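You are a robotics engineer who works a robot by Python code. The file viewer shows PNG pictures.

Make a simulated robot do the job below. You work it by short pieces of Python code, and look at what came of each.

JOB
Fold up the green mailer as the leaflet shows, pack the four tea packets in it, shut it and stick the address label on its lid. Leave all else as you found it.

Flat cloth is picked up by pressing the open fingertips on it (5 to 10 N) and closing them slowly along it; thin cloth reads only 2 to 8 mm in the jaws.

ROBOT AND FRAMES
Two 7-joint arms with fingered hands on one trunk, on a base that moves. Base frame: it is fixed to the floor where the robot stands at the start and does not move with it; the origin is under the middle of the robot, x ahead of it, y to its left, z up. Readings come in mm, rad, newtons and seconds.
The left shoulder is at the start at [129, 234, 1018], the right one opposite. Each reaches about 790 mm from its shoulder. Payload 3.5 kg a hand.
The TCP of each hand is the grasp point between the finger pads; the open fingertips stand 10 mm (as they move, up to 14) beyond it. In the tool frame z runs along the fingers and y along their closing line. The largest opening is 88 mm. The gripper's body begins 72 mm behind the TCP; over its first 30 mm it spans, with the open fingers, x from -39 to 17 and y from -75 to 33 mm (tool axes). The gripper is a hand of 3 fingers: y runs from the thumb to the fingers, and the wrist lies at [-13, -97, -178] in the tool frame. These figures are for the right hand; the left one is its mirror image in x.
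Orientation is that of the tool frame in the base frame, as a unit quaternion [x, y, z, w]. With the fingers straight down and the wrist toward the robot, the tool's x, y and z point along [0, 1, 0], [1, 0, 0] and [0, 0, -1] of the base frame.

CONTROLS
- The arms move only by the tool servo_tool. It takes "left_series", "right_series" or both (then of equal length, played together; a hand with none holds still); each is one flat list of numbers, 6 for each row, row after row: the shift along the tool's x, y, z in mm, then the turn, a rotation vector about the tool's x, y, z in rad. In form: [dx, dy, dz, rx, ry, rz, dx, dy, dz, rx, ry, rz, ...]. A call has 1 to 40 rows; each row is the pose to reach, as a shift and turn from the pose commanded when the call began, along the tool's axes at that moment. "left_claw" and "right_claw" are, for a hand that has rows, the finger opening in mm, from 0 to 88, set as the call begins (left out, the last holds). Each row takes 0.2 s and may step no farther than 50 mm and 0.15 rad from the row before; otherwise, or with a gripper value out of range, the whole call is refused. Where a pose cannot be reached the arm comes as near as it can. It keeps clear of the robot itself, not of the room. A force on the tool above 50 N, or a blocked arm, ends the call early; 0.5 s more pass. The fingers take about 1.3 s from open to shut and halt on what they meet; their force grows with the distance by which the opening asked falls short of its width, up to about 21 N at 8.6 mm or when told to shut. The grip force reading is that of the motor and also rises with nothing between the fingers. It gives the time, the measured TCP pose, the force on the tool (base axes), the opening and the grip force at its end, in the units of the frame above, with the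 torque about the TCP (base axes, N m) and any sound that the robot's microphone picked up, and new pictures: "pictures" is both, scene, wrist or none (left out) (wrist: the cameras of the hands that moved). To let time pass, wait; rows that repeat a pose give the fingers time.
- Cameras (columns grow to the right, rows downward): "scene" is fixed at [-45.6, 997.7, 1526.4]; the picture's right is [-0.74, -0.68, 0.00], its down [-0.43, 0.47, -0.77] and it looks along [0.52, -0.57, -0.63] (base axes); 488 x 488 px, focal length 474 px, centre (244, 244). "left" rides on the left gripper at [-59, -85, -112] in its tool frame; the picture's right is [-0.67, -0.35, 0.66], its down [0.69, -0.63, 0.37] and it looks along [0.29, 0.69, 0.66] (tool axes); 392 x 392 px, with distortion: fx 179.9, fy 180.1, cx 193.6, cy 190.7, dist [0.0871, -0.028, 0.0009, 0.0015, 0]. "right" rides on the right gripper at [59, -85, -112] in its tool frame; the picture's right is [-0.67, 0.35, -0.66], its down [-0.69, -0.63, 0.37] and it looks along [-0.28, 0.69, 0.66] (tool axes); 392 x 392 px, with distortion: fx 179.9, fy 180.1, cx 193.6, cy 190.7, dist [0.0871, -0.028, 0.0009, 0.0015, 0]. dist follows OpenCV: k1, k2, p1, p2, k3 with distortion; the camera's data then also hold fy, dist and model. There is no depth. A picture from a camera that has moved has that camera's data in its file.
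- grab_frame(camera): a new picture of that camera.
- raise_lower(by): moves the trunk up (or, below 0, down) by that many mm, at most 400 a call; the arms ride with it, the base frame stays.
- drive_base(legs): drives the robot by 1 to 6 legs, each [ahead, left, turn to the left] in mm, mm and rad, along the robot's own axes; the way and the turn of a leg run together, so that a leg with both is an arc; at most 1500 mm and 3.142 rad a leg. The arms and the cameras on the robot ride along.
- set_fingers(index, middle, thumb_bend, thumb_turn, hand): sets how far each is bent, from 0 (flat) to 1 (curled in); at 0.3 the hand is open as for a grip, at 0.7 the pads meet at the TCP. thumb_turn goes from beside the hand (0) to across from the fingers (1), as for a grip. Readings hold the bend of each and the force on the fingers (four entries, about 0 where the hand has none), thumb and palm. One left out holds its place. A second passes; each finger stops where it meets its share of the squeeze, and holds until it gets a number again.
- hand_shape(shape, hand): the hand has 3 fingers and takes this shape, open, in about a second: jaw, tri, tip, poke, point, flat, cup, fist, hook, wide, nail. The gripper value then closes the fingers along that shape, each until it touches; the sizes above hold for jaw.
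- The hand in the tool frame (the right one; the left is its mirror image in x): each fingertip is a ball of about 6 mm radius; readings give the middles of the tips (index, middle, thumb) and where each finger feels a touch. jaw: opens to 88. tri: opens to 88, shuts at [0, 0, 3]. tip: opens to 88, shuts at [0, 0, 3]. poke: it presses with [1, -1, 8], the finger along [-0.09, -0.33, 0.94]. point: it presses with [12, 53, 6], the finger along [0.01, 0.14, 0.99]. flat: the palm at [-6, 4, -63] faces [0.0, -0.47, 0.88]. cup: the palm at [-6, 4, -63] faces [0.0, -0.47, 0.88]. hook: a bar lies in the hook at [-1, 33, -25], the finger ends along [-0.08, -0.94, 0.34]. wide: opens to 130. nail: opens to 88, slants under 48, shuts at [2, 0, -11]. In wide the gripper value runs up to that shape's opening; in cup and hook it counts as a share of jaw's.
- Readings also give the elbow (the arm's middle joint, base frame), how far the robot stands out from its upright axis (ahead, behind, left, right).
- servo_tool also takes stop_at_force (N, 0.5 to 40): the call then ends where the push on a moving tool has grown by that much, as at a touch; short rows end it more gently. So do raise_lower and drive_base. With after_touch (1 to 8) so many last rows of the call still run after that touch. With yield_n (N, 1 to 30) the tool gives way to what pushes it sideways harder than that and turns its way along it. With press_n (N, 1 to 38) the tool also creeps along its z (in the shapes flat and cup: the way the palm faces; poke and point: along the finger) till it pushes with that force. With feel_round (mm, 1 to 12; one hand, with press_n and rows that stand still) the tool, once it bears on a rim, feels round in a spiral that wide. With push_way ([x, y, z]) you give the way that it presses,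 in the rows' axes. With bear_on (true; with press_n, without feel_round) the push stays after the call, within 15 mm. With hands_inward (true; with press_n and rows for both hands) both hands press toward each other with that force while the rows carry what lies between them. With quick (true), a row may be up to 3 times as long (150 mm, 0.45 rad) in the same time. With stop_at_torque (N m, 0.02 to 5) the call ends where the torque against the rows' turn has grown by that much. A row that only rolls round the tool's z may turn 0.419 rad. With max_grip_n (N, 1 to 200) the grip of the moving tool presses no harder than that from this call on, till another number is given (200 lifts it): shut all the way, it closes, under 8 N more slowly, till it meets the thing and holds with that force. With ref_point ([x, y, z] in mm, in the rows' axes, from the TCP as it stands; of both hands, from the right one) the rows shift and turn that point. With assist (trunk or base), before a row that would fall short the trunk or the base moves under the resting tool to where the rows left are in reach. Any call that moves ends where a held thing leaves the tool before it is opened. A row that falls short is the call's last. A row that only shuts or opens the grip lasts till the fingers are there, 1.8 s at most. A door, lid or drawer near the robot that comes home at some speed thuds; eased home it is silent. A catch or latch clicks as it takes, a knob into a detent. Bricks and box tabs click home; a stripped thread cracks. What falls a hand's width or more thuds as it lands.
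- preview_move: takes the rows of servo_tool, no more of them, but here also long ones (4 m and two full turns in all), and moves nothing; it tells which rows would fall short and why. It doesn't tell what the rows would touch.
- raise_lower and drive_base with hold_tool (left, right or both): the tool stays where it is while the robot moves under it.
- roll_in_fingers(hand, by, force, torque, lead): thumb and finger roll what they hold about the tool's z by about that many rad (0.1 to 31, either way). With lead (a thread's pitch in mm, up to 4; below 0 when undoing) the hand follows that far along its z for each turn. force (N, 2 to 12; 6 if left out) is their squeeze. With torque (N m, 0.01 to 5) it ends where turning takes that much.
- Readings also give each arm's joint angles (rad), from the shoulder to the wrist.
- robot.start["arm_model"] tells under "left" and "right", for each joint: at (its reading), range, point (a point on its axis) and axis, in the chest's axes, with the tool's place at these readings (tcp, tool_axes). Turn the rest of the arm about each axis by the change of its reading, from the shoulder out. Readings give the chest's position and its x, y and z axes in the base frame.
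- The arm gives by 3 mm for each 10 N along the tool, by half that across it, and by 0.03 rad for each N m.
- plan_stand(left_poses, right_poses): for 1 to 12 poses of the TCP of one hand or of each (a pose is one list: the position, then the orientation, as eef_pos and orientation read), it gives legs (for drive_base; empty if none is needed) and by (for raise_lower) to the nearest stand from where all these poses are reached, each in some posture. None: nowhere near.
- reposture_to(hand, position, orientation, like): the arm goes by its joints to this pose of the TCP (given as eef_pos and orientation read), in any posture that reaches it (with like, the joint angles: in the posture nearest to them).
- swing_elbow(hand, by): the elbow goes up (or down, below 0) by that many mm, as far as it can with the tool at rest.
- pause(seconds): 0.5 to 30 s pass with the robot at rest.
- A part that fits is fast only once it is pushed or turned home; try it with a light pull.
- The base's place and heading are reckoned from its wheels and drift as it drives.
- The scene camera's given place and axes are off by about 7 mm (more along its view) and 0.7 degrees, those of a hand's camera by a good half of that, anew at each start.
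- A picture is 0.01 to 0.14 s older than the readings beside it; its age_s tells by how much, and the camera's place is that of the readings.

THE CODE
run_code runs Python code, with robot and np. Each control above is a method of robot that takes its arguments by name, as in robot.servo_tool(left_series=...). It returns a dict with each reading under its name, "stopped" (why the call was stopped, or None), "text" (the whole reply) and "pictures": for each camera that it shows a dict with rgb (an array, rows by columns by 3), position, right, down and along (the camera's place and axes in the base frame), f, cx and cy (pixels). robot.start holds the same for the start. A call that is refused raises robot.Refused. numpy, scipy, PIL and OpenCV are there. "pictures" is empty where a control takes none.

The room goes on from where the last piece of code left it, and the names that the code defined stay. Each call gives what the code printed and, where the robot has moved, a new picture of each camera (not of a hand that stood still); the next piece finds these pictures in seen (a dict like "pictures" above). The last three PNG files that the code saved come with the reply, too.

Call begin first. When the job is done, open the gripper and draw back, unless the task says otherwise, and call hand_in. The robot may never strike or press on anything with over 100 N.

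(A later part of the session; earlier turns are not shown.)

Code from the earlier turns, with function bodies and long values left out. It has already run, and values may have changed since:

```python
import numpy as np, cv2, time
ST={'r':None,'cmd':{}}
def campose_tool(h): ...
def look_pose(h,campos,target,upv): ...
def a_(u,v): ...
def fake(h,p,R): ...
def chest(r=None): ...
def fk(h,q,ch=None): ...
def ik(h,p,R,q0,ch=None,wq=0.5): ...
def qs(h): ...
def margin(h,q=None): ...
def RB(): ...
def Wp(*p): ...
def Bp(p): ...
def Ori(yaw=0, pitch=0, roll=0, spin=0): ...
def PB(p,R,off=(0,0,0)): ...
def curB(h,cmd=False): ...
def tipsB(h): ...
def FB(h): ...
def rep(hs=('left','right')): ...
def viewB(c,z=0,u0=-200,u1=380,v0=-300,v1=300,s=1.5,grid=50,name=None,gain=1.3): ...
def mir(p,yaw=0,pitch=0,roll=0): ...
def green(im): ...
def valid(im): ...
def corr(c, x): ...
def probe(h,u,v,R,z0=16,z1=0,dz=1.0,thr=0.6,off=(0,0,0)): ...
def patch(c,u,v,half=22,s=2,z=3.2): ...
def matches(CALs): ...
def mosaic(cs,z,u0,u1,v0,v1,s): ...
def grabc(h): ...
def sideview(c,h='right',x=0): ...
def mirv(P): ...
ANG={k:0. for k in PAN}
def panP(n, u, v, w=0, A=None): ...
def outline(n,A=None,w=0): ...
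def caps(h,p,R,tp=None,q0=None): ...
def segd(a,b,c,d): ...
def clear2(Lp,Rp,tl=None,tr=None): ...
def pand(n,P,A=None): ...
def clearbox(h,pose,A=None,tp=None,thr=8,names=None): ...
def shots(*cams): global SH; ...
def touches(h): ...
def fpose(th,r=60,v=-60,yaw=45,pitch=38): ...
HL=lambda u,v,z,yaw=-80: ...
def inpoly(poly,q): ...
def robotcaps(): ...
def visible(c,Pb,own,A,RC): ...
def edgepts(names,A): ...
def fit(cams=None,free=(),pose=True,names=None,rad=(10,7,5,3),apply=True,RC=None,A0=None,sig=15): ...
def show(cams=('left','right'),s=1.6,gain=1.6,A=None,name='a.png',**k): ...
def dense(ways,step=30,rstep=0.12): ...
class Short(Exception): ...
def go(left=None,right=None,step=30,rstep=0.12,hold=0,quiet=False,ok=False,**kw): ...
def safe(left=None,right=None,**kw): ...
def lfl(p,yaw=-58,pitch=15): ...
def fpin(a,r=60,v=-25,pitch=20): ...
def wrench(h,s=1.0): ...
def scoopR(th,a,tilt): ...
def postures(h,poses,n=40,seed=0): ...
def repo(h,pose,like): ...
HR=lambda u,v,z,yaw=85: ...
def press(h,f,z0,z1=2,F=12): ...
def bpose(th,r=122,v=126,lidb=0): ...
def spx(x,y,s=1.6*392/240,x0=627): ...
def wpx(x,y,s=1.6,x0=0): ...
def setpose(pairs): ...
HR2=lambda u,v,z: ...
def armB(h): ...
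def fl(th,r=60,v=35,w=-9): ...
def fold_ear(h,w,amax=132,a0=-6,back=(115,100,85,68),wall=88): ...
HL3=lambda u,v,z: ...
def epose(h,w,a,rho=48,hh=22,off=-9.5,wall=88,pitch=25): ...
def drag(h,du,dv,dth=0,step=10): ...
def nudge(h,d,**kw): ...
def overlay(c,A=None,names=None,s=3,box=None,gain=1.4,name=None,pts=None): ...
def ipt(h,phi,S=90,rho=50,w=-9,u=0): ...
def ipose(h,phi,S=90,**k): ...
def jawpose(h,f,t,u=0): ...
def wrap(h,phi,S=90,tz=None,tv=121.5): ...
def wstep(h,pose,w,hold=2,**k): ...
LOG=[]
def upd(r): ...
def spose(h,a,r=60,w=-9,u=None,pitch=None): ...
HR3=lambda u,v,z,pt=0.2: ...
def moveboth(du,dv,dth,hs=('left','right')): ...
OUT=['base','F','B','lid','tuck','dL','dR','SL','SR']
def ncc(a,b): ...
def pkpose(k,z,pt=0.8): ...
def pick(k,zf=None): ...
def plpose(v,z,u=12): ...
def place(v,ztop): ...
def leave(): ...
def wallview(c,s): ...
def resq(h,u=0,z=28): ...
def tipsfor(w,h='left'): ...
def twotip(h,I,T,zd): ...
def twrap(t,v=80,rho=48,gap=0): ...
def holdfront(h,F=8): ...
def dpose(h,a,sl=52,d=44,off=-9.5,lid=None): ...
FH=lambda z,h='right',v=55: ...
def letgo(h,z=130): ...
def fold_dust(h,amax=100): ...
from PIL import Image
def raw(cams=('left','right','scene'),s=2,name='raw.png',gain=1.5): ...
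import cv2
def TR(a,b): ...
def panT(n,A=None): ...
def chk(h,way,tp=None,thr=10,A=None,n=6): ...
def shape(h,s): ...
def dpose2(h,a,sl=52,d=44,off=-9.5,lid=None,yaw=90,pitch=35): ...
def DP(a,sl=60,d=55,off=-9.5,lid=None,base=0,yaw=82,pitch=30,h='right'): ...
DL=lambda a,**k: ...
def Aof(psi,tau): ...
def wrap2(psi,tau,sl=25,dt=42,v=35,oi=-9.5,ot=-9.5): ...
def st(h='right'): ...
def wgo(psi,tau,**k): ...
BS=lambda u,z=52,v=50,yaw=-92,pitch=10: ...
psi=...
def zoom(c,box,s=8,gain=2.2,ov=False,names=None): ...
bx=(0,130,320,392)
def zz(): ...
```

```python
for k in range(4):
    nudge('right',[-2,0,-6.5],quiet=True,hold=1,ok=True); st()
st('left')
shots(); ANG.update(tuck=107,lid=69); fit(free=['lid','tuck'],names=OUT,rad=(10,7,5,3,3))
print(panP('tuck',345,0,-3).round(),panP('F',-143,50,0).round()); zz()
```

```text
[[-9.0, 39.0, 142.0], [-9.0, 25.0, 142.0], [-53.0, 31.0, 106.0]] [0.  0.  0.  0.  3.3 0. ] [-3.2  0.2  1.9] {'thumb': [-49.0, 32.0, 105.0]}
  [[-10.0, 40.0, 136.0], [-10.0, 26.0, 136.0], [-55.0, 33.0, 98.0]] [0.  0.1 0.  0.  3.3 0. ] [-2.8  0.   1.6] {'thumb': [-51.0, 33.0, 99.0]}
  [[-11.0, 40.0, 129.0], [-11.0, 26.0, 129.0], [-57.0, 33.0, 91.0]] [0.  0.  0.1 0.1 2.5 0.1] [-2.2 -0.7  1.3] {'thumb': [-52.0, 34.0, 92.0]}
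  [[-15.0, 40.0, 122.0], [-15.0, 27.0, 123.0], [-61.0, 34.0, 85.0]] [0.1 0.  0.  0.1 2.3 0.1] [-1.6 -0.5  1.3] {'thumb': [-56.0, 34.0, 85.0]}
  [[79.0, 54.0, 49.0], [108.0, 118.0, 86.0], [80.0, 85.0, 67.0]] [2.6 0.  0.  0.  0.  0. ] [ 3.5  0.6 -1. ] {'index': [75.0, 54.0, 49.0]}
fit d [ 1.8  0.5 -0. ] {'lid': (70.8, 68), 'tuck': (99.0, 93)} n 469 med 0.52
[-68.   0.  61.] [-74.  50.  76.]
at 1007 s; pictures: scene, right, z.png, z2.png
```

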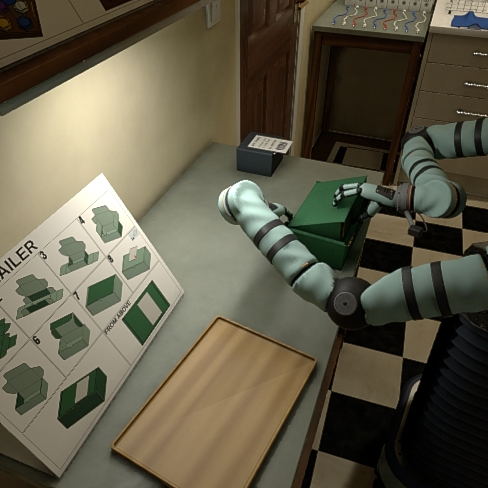

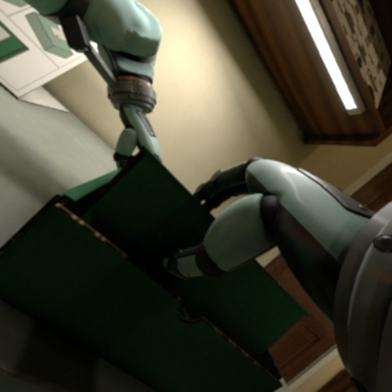

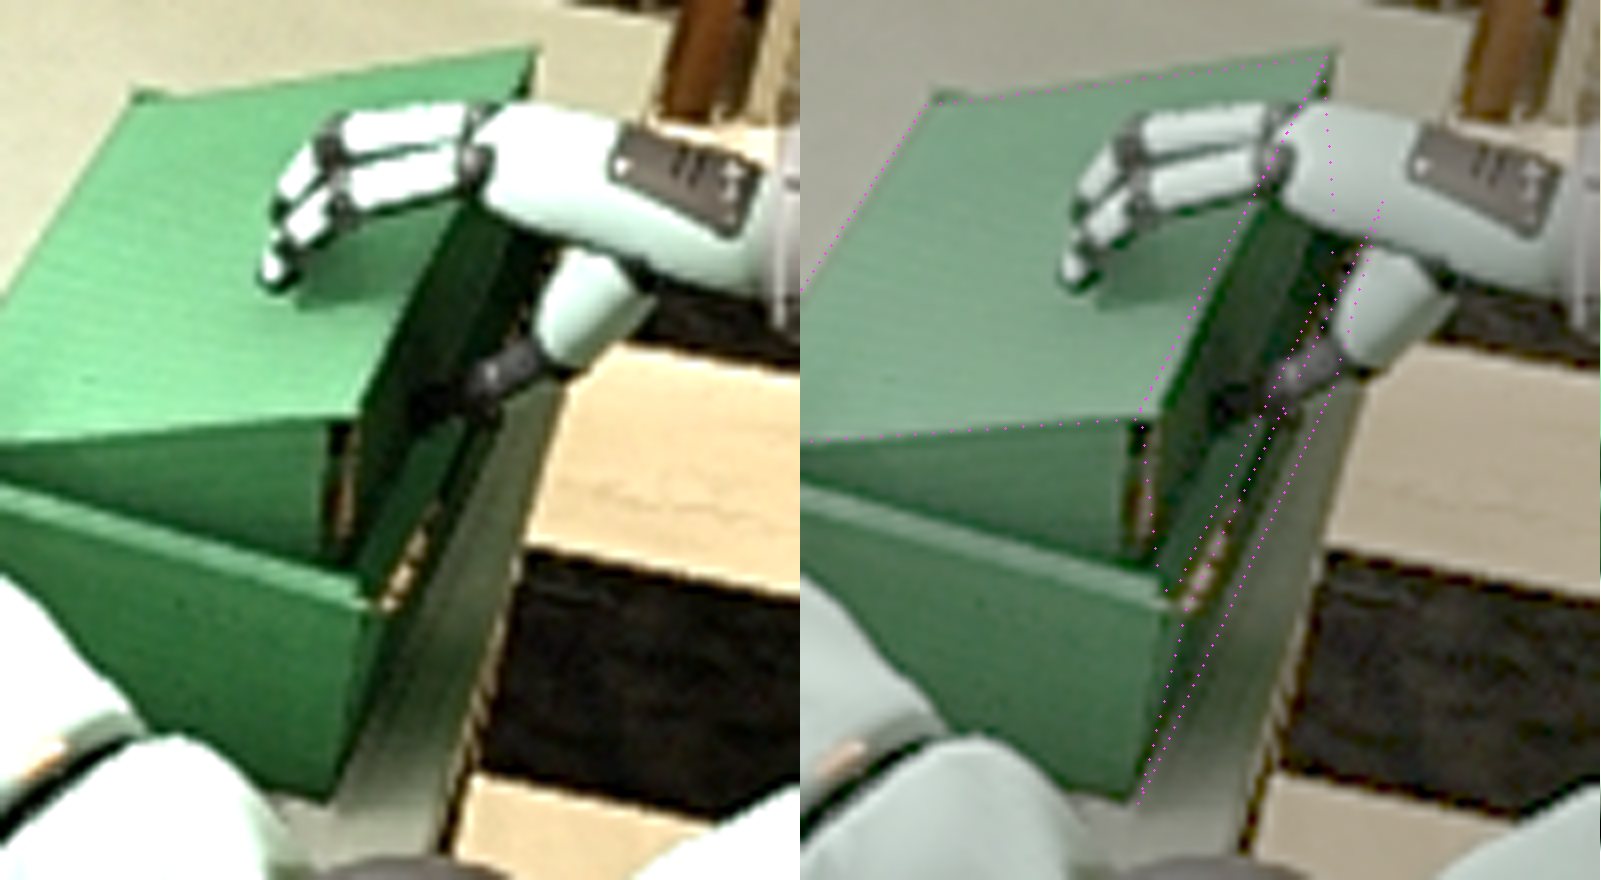

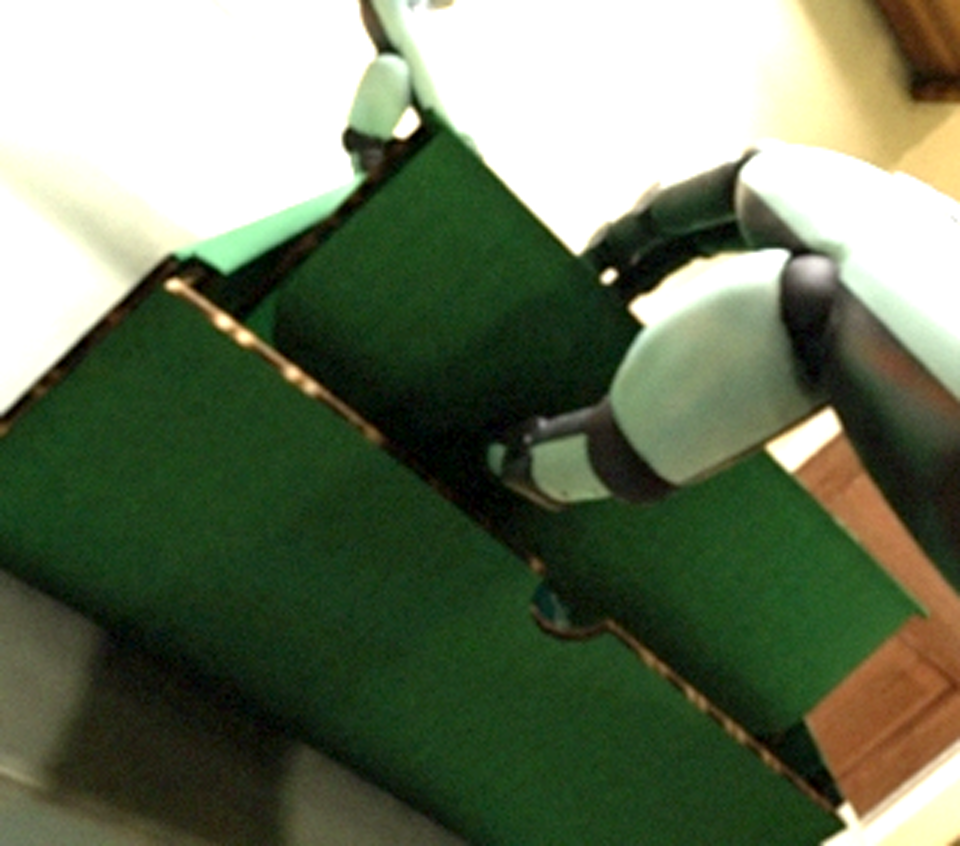

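```python
p,R=ST['cmd']['right']; FT=np.array([-2,(ST['wc']+12)/2,3.]); f0=Bp(p+R@FT); Rb=RB().T@R if callable(RB) else RB.T@R
pit0=np.degrees(np.arctan2(Rb[2,1],Rb[0,1])); print(f0,pit0)
FP=lambda u,z,pit: PB((u,f0[1],z),Ori(0,pit),FT)
print(Bp(FP(f0[0],f0[2],pit0)[0]),Bp(p))
for du,dz,pit in ((-2,-2,pit0-7),(-4,-4,pit0-15),(-6,-6,pit0-25),(-8,-9,pit0-36)):
    safe(right=FP(f0[0]+du,f0[2]+dz,pit),step=8,rstep=.06,hold=1,quiet=True,ok=True); st()
st('left')
shots(); ANG.update(tuck=95,lid=75); fit(free=['lid','tuck'],names=OUT,rad=(10,7,5,3,3))
print(panP('tuck',345,0,-3).round(),panP('F',-143,50,0).round()); zz()
```

```text
[-13.953  33.644 122.745] 39.891683098364595
[-38.187  35.644 106.398] [-38.24   34.912 106.403]
  [[-17.0, 39.0, 122.0], [-16.0, 25.0, 122.0], [-67.0, 35.0, 89.0]] [0.6 0.6 0.  0.  1.8 0.1] [-1.2 -0.5  1.9] {'index': [-18.0, 39.0, 116.0], 'middle': [-18.0, 25.0, 116.0], 'thumb': [-62.0, 35.0, 88.0]}
  [[-18.0, 39.0, 119.0], [-19.0, 26.0, 119.0], [-72.0, 35.0, 94.0]] [1.2 1.7 0.  0.  0.1 0. ] [1.6 0.4 3. ] {'index': [-19.0, 39.0, 114.0], 'middle': [-19.0, 24.0, 114.0]}
  [[-21.0, 39.0, 116.0], [-21.0, 25.0, 117.0], [-78.0, 34.0, 101.0]] [0.5 2.1 0.  0.1 0.1 0. ] [ 1.5 -0.7  1.5] {'index': [-22.0, 38.0, 111.0], 'middle': [-19.0, 25.0, 110.0]}
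  [[-23.0, 39.0, 114.0], [-23.0, 26.0, 115.0], [-82.0, 35.0, 110.0]] [0.  2.5 0.  0.1 0.  0. ] [0.3 0.1 2.2] {'middle': [-24.0, 26.0, 107.0]}
  [[78.0, 53.0, 48.0], [106.0, 117.0, 86.0], [77.0, 84.0, 67.0]] [0.  0.  0.1 0.2 0.1 0. ] [ 0.1  0.6 -0.6] {}
fit d [-0.8  0.2 -0.6] {'lid': (77.9, 73), 'tuck': (87.4, 128)} n 527 med 0.67
[-78.   0.  47.] [-74.  50.  76.]
at 1012 s; pictures: scene, right, left, z.png, z2.png
```

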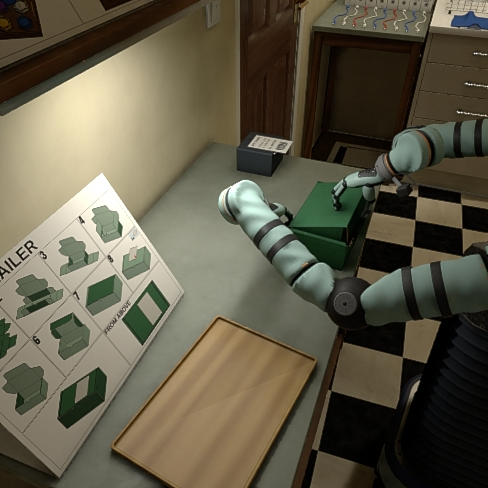

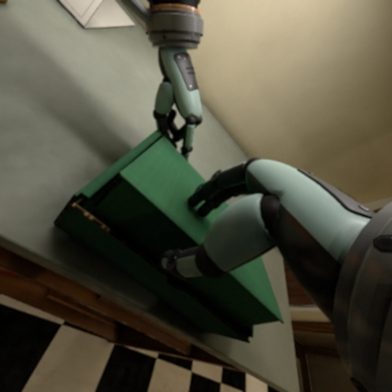

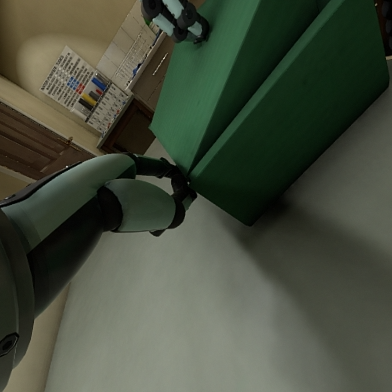

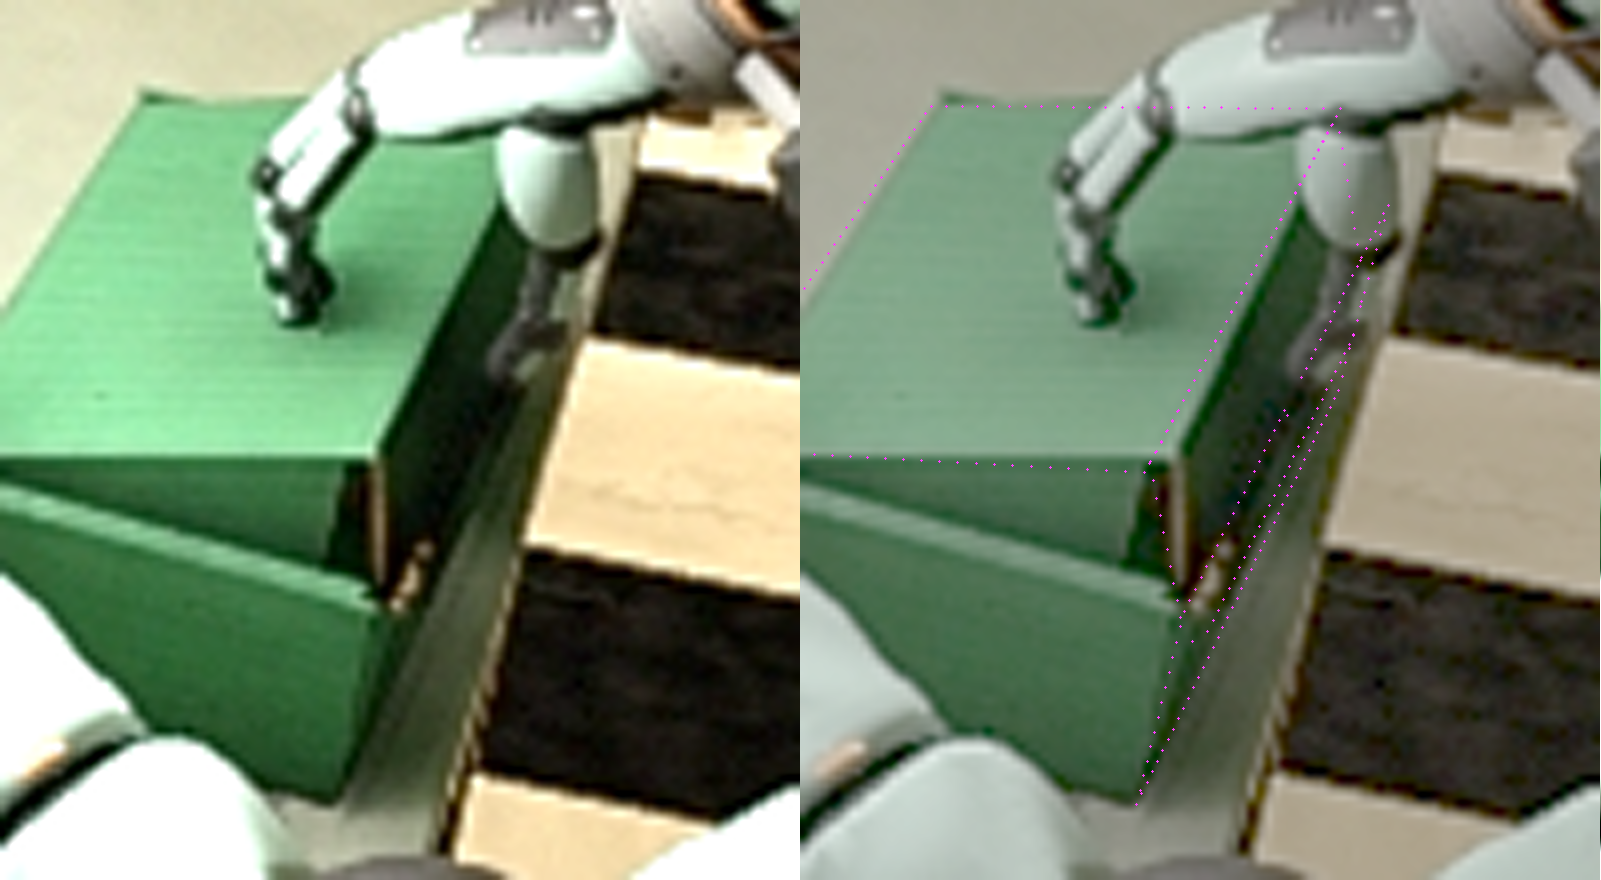

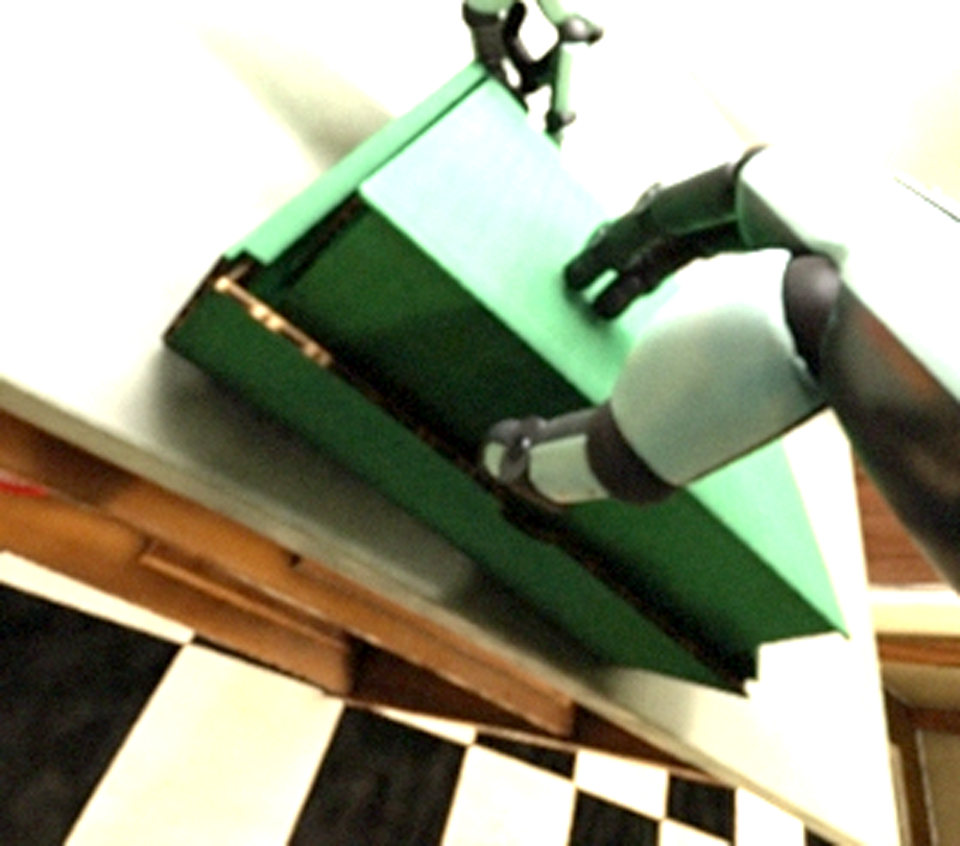

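```python
nudge('left',[8,0,2],quiet=True)
f1=Bp(ST['cmd']['right'][0]+ST['cmd']['right'][1]@FT); print(f1)
for z in (108,102,96,92,89,87,85):
    safe(right=FP(f1[0]-(114-z)*0.13,z,np.interp(z,[92,114],[-10,4])),step=6,rstep=.06,hold=1,quiet=True,ok=True); print(z,end=''); st()
    if FB('right')[2]>9: break
shots(); ANG.update(tuck=87,lid=92); fit(free=['lid'],names=OUT,rad=(10,7,5,3,3)); zz()
```

```text
[-21.545  33.255 113.745]
108  [[-24.0, 40.0, 106.0], [-25.0, 26.0, 107.0], [-83.0, 36.0, 106.0]] [0.  0.4 0.  0.1 0.  0.1] [0.8 0.4 1. ] {'middle': [-25.0, 26.0, 100.0]}
102  [[-26.0, 39.0, 101.0], [-26.0, 26.0, 102.0], [-85.0, 35.0, 105.0]] [0.  2.1 0.  0.1 0.  0.1] [ 0.5 -0.4  2. ] {'middle': [-27.0, 25.0, 94.0]}
96  [[-26.0, 39.0, 95.0], [-27.0, 26.0, 95.0], [-85.0, 35.0, 104.0]] [0.1 1.6 0.  0.1 0.1 0.1] [-0.5 -0.4  1.8] {'middle': [-27.0, 27.0, 88.0]}
92  [[-26.0, 40.0, 90.0], [-27.0, 27.0, 90.0], [-84.0, 36.0, 101.0]] [0.  1.2 0.  0.  0.  0. ] [0.8 1.1 1.2] {'middle': [-28.0, 28.0, 84.0]}
89  [[-27.0, 40.0, 89.0], [-27.0, 25.0, 89.0], [-85.0, 35.0, 100.0]] [0.4 1.3 0.  0.  0.  0.1] [0.9 0.  1.5] {'index': [-26.0, 43.0, 83.0], 'middle': [-28.0, 28.0, 83.0]}
87  [[-26.0, 40.0, 86.0], [-27.0, 27.0, 86.0], [-84.0, 36.0, 96.0]] [1.3 0.3 0.  0.  0.1 0.1] [1.4 1.3 1.3] {'index': [-26.0, 44.0, 78.0], 'middle': [-29.0, 27.0, 80.0]}
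85  [[-27.0, 39.0, 86.0], [-27.0, 25.0, 86.0], [-85.0, 35.0, 97.0]] [1.6 0.1 0.  0.  0.  0.1] [0.7 0.1 1.4] {'index': [-26.0, 43.0, 79.0]}
fit d [2.6 1.4 1.3] {'lid': (91.3, 73)} n 382 med 0.61
at 1018 s; pictures: scene, right, left, z.png, z2.png
```

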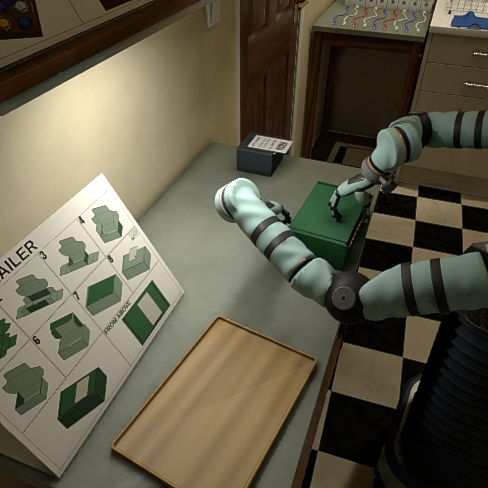

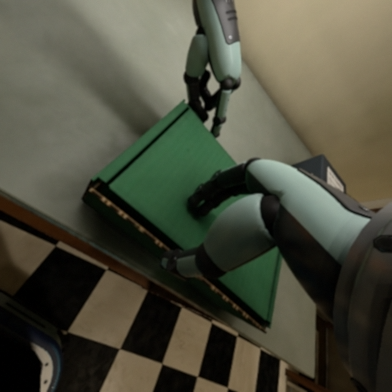

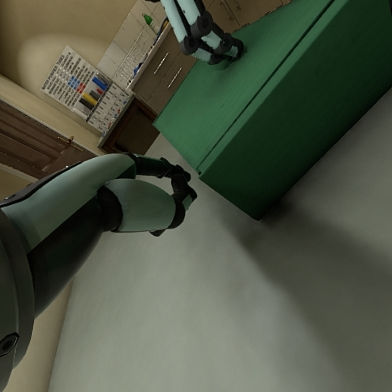

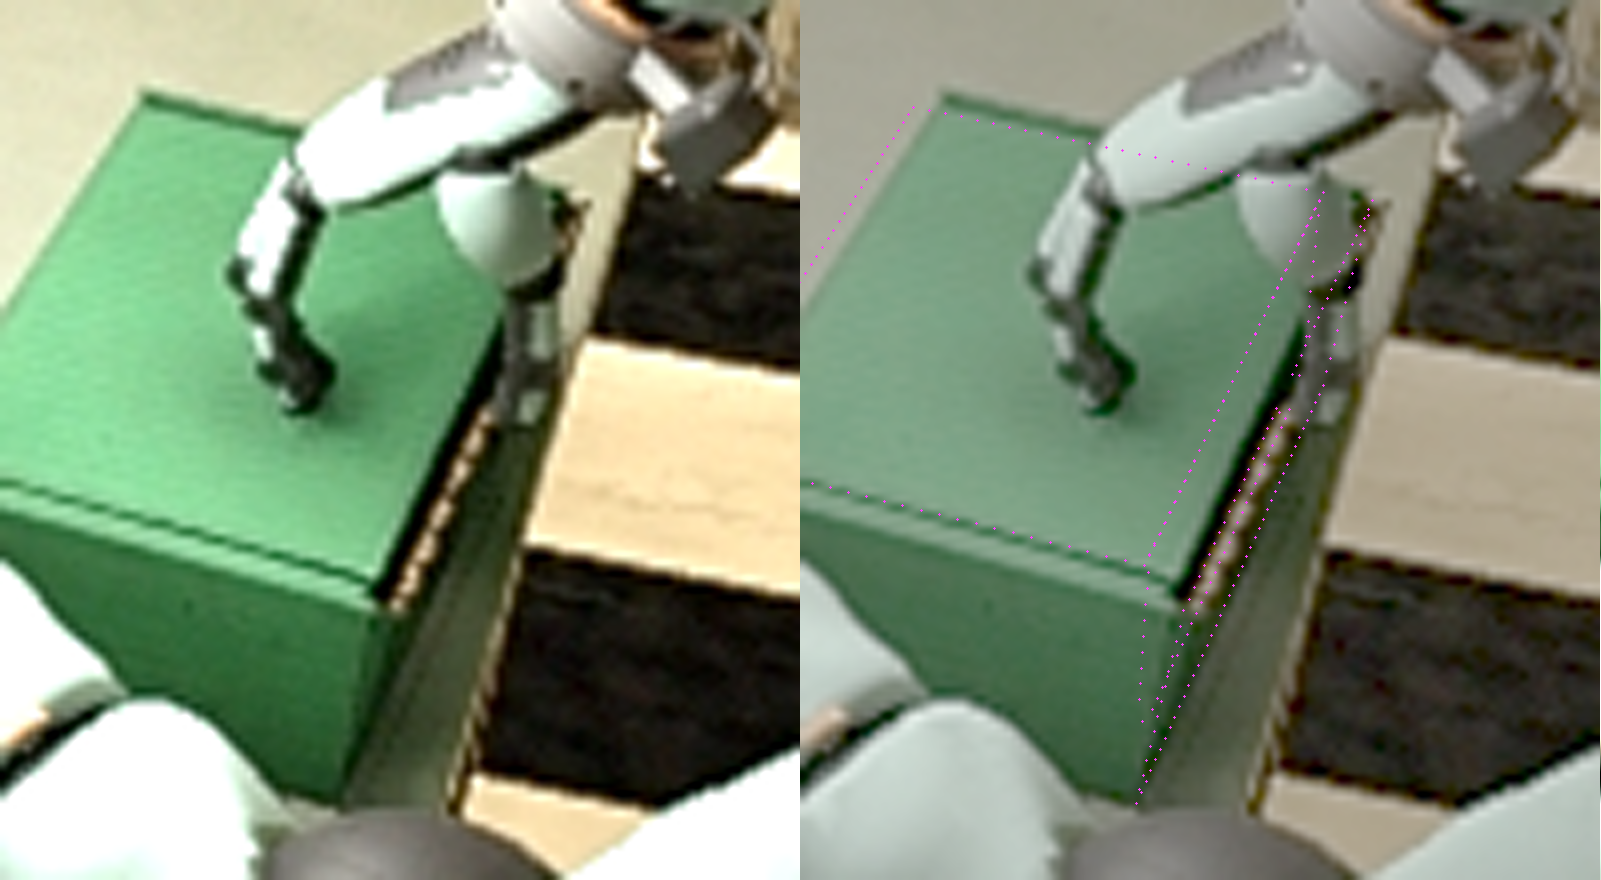

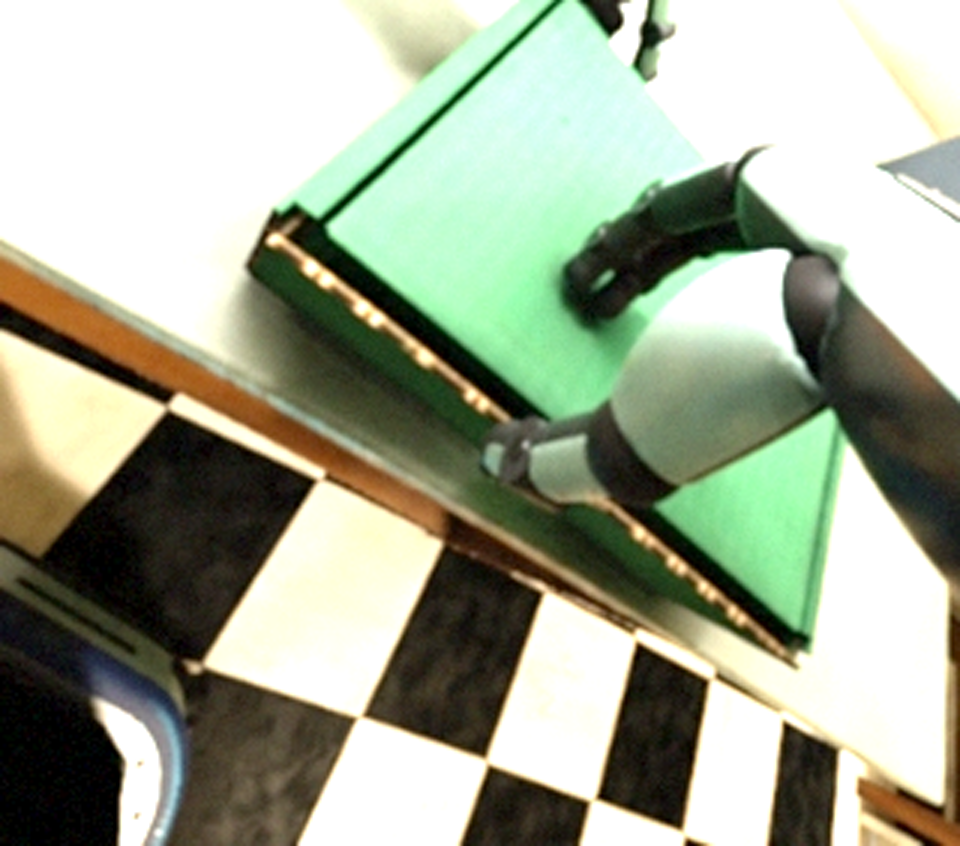

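```python
for k in range(8):
    nudge('right',[0,0,-1.5],quiet=True,hold=1,ok=True); st()
    if sum(ST['r']['right_finger forces'][:2])>6: break
shots(); zz(); print(LOG[-4:])
```

```text
[[-29.0, 39.0, 83.0], [-30.0, 25.0, 83.0], [-87.0, 36.0, 94.0]] [1.6 0.1 0.1 0.  0.  0.1] [0.2 0.8 1.2] {'index': [-28.0, 42.0, 77.0]}
  [[-29.0, 39.0, 81.0], [-30.0, 25.0, 81.0], [-87.0, 36.0, 92.0]] [1.6 0.1 0.1 0.1 0.  0. ] [0.9 0.6 2.1] {'index': [-28.0, 42.0, 74.0]}
  [[-29.0, 38.0, 79.0], [-29.0, 24.0, 79.0], [-87.0, 35.0, 89.0]] [1.5 0.1 0.  0.1 0.  0. ] [-0.1 -1.6  1.3] {'index': [-28.0, 40.0, 71.0]}
  [[-29.0, 38.0, 79.0], [-29.0, 24.0, 78.0], [-86.0, 35.0, 89.0]] [2.8 0.7 0.1 0.  0.1 0. ] [-0.8  0.6  4.1] {'index': [-28.0, 41.0, 71.0], 'middle': [-30.0, 26.0, 72.0]}
  [[-29.0, 39.0, 81.0], [-29.0, 24.0, 81.0], [-86.0, 35.0, 91.0]] [7.7 0.  0.1 0.  0.1 0. ] [ 0.7 -0.   7.8] {'index': [-28.0, 41.0, 74.0]}
["t: 1019.2\nleft_eef_pos: [495.0, 315.9, 842.8]\nleft_orientation: [0.993, 0.081, 0.006, 0.086]\nleft_wrist_force: [0.0, -1.0, -0.7]\nleft_wrist_torque: [-0.01, -0.01, -0.02]\nleft_gripper_width: 0.0\nleft_finger_force: 0.1\nleft_shape: point\nleft_bend: [0.28, 1.0, 0.98, 0.88]\nleft_finger forces: [0.0, 0.0, 0.1, 0.1, 0.0, 0.0]\nleft_fingertips: [[-10.8, 53.1, 0.4], [8.3, -6.2, -48.0], [-15.2, 26.7, -23.4]]\nleft_joint angles: [1.18, 0.511, -0.328, 1.086, 2.112, -1.922, -0.538]\nleft_elbow: [205.6, 454.5, 941.8]\nright_eef_pos: [363.8, 203.2, 889.2]\nright_orientation: [0.595, 0.799, -0.068, -0.053]\nright_wrist_force: [0.7, 0.9, 2.1]\nright_wrist_torque: [0.03, -0.03, -0.04]\nright_gripper_width: 46.4\nright_finger_force: 0.1\nright_shape: jaw\nright_bend: [0.49, 0.49, 0.49, 1.0]\nright_finger forces: [1.6, 0.1, 0.1, 0.1, 0.0, 0.0]\nright_fingertips: [[4.5, 29.2, 3.3], [-9.1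, 28.8, 3.3], [0.6, -29.9, 2.7]]\nright_touch: [[8.1, 31.3, 10.2], -, -]\nright_joint angles: [1.463, 0.452, -0.977, 1.957, 1.806, -2.426, 2.426]\nright_elbow: [376.9, -93.7, 998.0]\nright joints allow a turn about the tool's z of: [1.047, -2.618]\ntrunk travel left (down, up): [-156.0, 298.0]\nrobot x, y, heading: [-69.1, 61.3, 0.243]\nstands out: [691.0, 248.0, 389.0, 325.0]\nchest position: [-26.4, 75.5, 1074.8]\nchest axes: [[0.9426, 0.2354, -0.2369], [-0.2425, 0.9702, -0.0007], [0.2297, 0.0581, 0.9715]]", "t: 1019.7\nleft_eef_pos: [494.9, 315.7, 842.9]\nleft_orientation: [0.993, 0.081, 0.006, 0.086]\nleft_wrist_force: [-0.4, -0.4, 0.3]\nleft_wrist_torque: [0.04, 0.0, -0.01]\nleft_gripper_width: 0.0\nleft_finger_force: 0.1\nleft_shape: point\nleft_bend: [0.28, 1.0, 0.98, 0.88]\nleft_finger forces: [0.0, 0.0, 0.0, 0.1, 0.1, 0.1]\nleft_fingertips: [[-10.8, 53.1, 0.4], [8.3, -6.2, -48.0], [-15.2, 26.7, -23.4]]\nleft_joint angles: [1.18, 0.511, -0.328, 1.086, 2.112, -1.922, -0.538]\nleft_elbow: [205.6, 454.5, 941.8]\nright_eef_pos: [364.5, 202.0, 886.8]\nright_orientation: [0.594, 0.799, -0.069, -0.052]\nright_wrist_force: [0.4, -1.6, 1.3]\nright_wrist_torque: [0.02, -0.03, -0.03]\nright_gripper_width: 46.3\nright_finger_force: 0.1\nright_shape: jaw\nright_bend: [0.49, 0.49, 0.49, 1.0]\nright_finger forces: [1.5, 0.1, 0.0, 0.1, 0.0, 0.0]\nright_fingertips: [[4.5, 29.2, 3.3], [-9.1, 28.8, 3.3], [0.6, -29.9, 2.7]]\nright_touch: [[7.4, 31.4, 10.5], -, -]\nright_joint angles: [1.459, 0.452, -0.977, 1.955, 1.801, -2.424, 2.423]\nright_elbow: [376.8, -95.2, 997.2]\nright joints allow a turn about the tool's z of: [1.047, -2.618]\ntrunk travel left (down, up): [-156.0, 298.0]\nrobot x, y, heading: [-69.1, 61.2, 0.243]\nstands out: [691.0, 248.0, 389.0, 325.0]\nchest position: [-26.5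, 75.3, 1074.8]\nchest axes: [[0.9426, 0.2355, -0.2368], [-0.2425, 0.9702, -0.0005], [0.2296, 0.0579, 0.9716]]", "t: 1020.5\nleft_eef_pos: [494.8, 315.7, 842.9]\nleft_orientation: [0.993, 0.081, 0.006, 0.086]\nleft_wrist_force: [0.0, 0.4, 1.3]\nleft_wrist_torque: [0.02, 0.02, -0.01]\nleft_gripper_width: 0.0\nleft_finger_force: 0.0\nleft_shape: point\nleft_bend: [0.28, 1.0, 0.98, 0.88]\nleft_finger forces: [0.0, 0.1, 0.0, 0.0, 0.0, 0.0]\nleft_fingertips: [[-10.8, 53.1, 0.4], [8.3, -6.2, -48.0], [-15.2, 26.7, -23.4]]\nleft_joint angles: [1.18, 0.51, -0.328, 1.084, 2.112, -1.922, -0.538]\nleft_elbow: [204.9, 458.8, 941.4]\nright_eef_pos: [365.0, 202.1, 886.4]\nright_orientation: [0.595, 0.799, -0.068, -0.053]\nright_wrist_force: [-0.9, 0.3, 4.1]\nright_wrist_torque: [0.04, -0.08, -0.03]\nright_gripper_width: 45.9\nright_finger_force: 0.0\nright_shape: jaw\nright_bend: [0.5, 0.49, 0.49, 1.0]\nright_finger forces: [2.8, 0.7, 0.1, 0.0, 0.1, 0.0]\nright_fingertips: [[5.1, 27.9, 3.0], [-9.1, 28.8, 3.3], [0.6, -29.9, 2.7]]\nright_touch: [[7.9, 30.1, 10.1], [-7.6, 28.2, 9.5], -]\nright_joint angles: [1.456, 0.452, -0.977, 1.955, 1.794, -2.423, 2.419]\nright_elbow: [375.5, -98.8, 997.2]\nright joints allow a turn about the tool's z of: [1.047, -2.618]\ntrunk travel left (down, up): [-156.0, 298.0]\nrobot x, y, heading: [-69.1, 61.3, 0.243]\nstands out: [691.0, 248.0, 388.0, 325.0]\nchest position: [-26.7, 75.2, 1074.8]\nchest axes: [[0.9426, 0.2355, -0.2366], [-0.2425, 0.9701, -0.0005], [0.2294, 0.0579, 0.9716]]", "t: 1021.4\nleft_eef_pos: [494.6, 315.6, 843.1]\nleft_orientation: [0.993, 0.081, 0.006, 0.086]\nleft_wrist_force: [0.1, -0.2, -0.4]\nleft_wrist_torque: [-0.01, 0.02, 0.03]\nleft_gripper_width: 0.0\nleft_finger_force: 0.2\nleft_shape: point\nleft_bend: [0.28, 1.0, 0.98, 0.88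]\nleft_finger forces: [0.0, 0.0, 0.0, 0.1, 0.0, 0.1]\nleft_fingertips: [[-10.8, 53.1, 0.4], [8.3, -6.2, -48.0], [-15.2, 26.7, -23.4]]\nleft_joint angles: [1.18, 0.51, -0.328, 1.084, 2.112, -1.922, -0.539]\nleft_elbow: [204.9, 458.8, 941.4]\nright_eef_pos: [365.0, 202.7, 888.3]\nright_orientation: [0.595, 0.799, -0.065, -0.05]\nright_wrist_force: [0.7, 0.2, 7.8]\nright_wrist_torque: [0.12, -0.19, -0.01]\nright_gripper_width: 45.9\nright_finger_force: 0.1\nright_shape: jaw\nright_bend: [0.5, 0.49, 0.49, 1.0]\nright_finger forces: [7.7, 0.0, 0.1, 0.0, 0.1, 0.0]\nright_fingertips: [[5.1, 27.9, 3.0], [-10.0, 28.5, 2.7], [0.6, -29.9, 2.7]]\nright_touch: [[7.3, 29.6, 9.8], -, -]\nright_joint angles: [1.454, 0.45, -0.977, 1.955, 1.789, -2.421, 2.417]\nright_elbow: [374.1, -95.4, 996.6]\nright joints allow a turn about the tool's z of: [1.047, -2.618]\ntrunk travel left (down, up): [-156.0, 298.0]\nrobot x, y, heading: [-69.1, 61.3, 0.243]\nstands out: [690.0, 248.0, 388.0, 325.0]\nchest position: [-26.2, 74.7, 1073.6]\nchest axes: [[0.9427, 0.2355, -0.2361], [-0.2425, 0.9702, -0.0005], [0.229, 0.0577, 0.9717]]"]
at 1021 s; pictures: scene, right, z.png, z2.png
```

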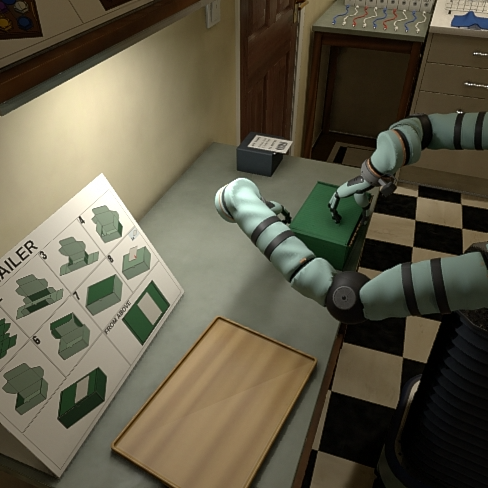

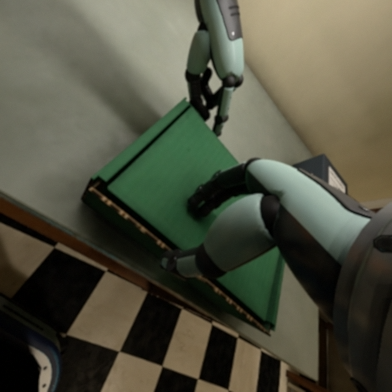

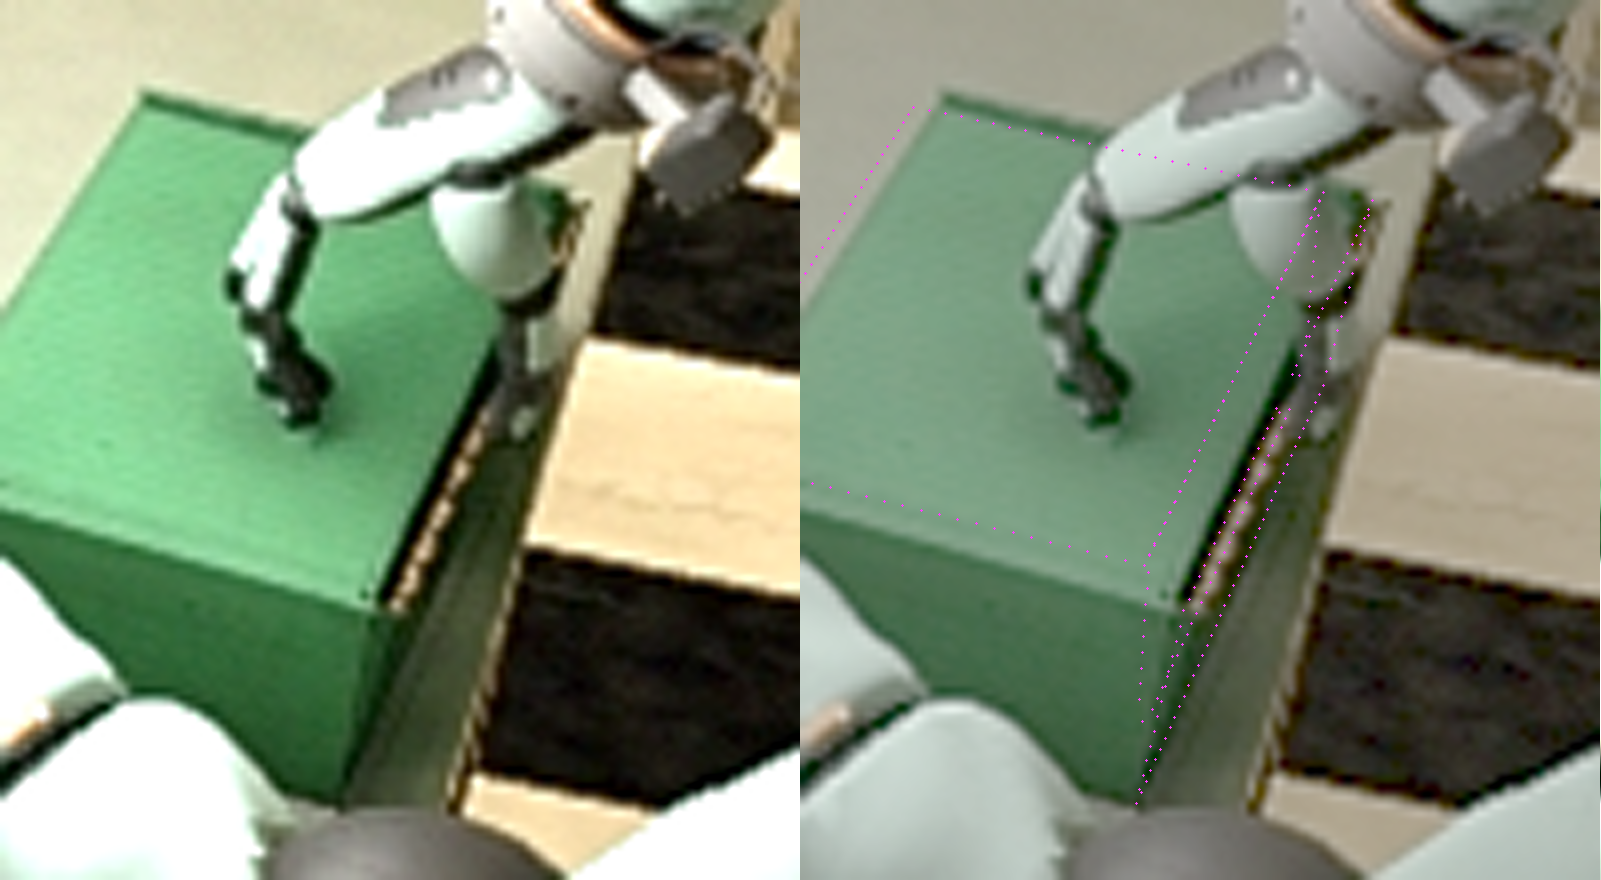

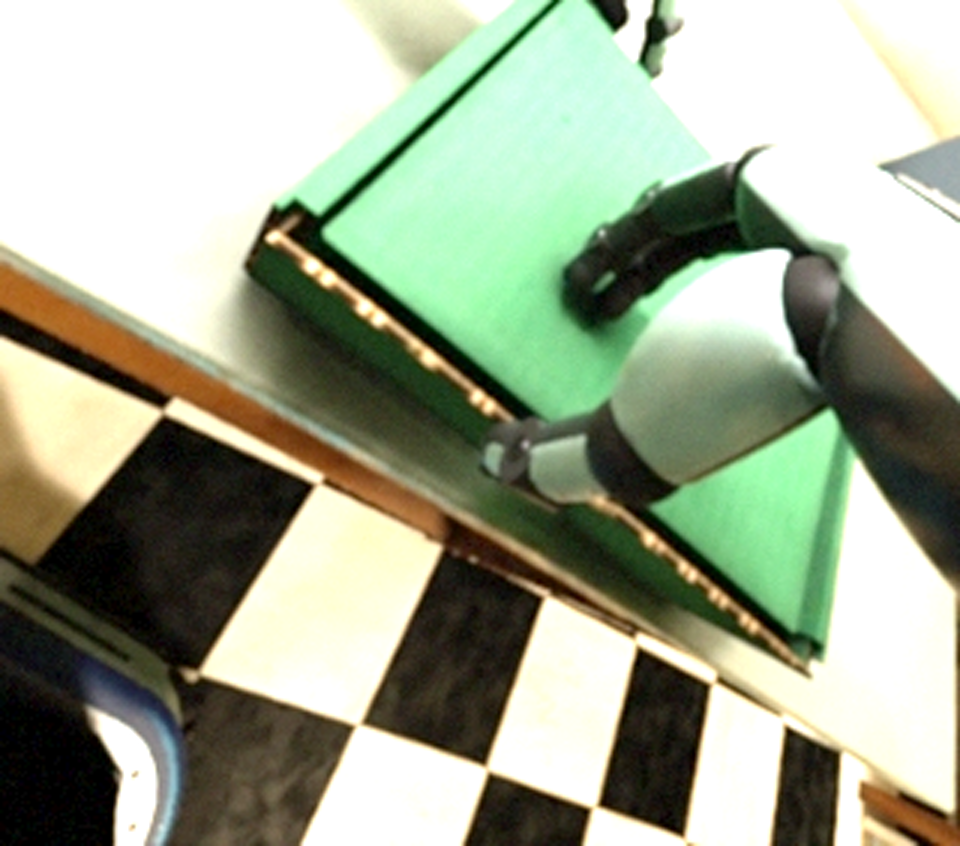

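```python
for dz in (4,5,8,30):
    nudge('right',[0,0,dz],quiet=True,hold=1,ok=True); st()
safe(left=[BS(102,60,55,-100),BS(102,125,80,-96,14),PB((40,235,125),Ori(-82,32))],step=20,quiet=True)
upd(robot.pause(seconds=5))
shots(); ANG.update(lid=92,B=88); fit(free=['lid','F'],names=OUT,rad=(10,7,5,3,3))
show(('left','right','scene'),s=1.6); raw(('left','right'),2.2,gain=1.4)
```

```text
[[-30.0, 38.0, 79.0], [-30.0, 24.0, 80.0], [-87.0, 35.0, 91.0]] [1.7 0.  0.  0.  0.  0. ] [-0.5  0.7  1.5] {'index': [-28.0, 42.0, 73.0]}
  [[-26.0, 37.0, 84.0], [-29.0, 23.0, 85.0], [-86.0, 34.0, 95.0]] [0.1 0.  0.  0.1 0.  0. ] [0.1 0.1 0.2] {}
  [[-28.0, 38.0, 94.0], [-29.0, 24.0, 94.0], [-86.0, 36.0, 105.0]] [0.1 0.1 0.  0.1 0.1 0. ] [ 0.  -0.3  0.5] {}
  [[-28.0, 39.0, 123.0], [-29.0, 25.0, 123.0], [-86.0, 37.0, 134.0]] [0.1 0.1 0.  0.  0.  0. ] [-0.7 -0.3 -0.5] {}
fit d [-4.6 -1.   0.2] {'lid': (96.2, 100), 'F': (91.6, 170)} n 577 med 0.44
at 1032 s; pictures: scene, right, left, a.png, raw.png
```

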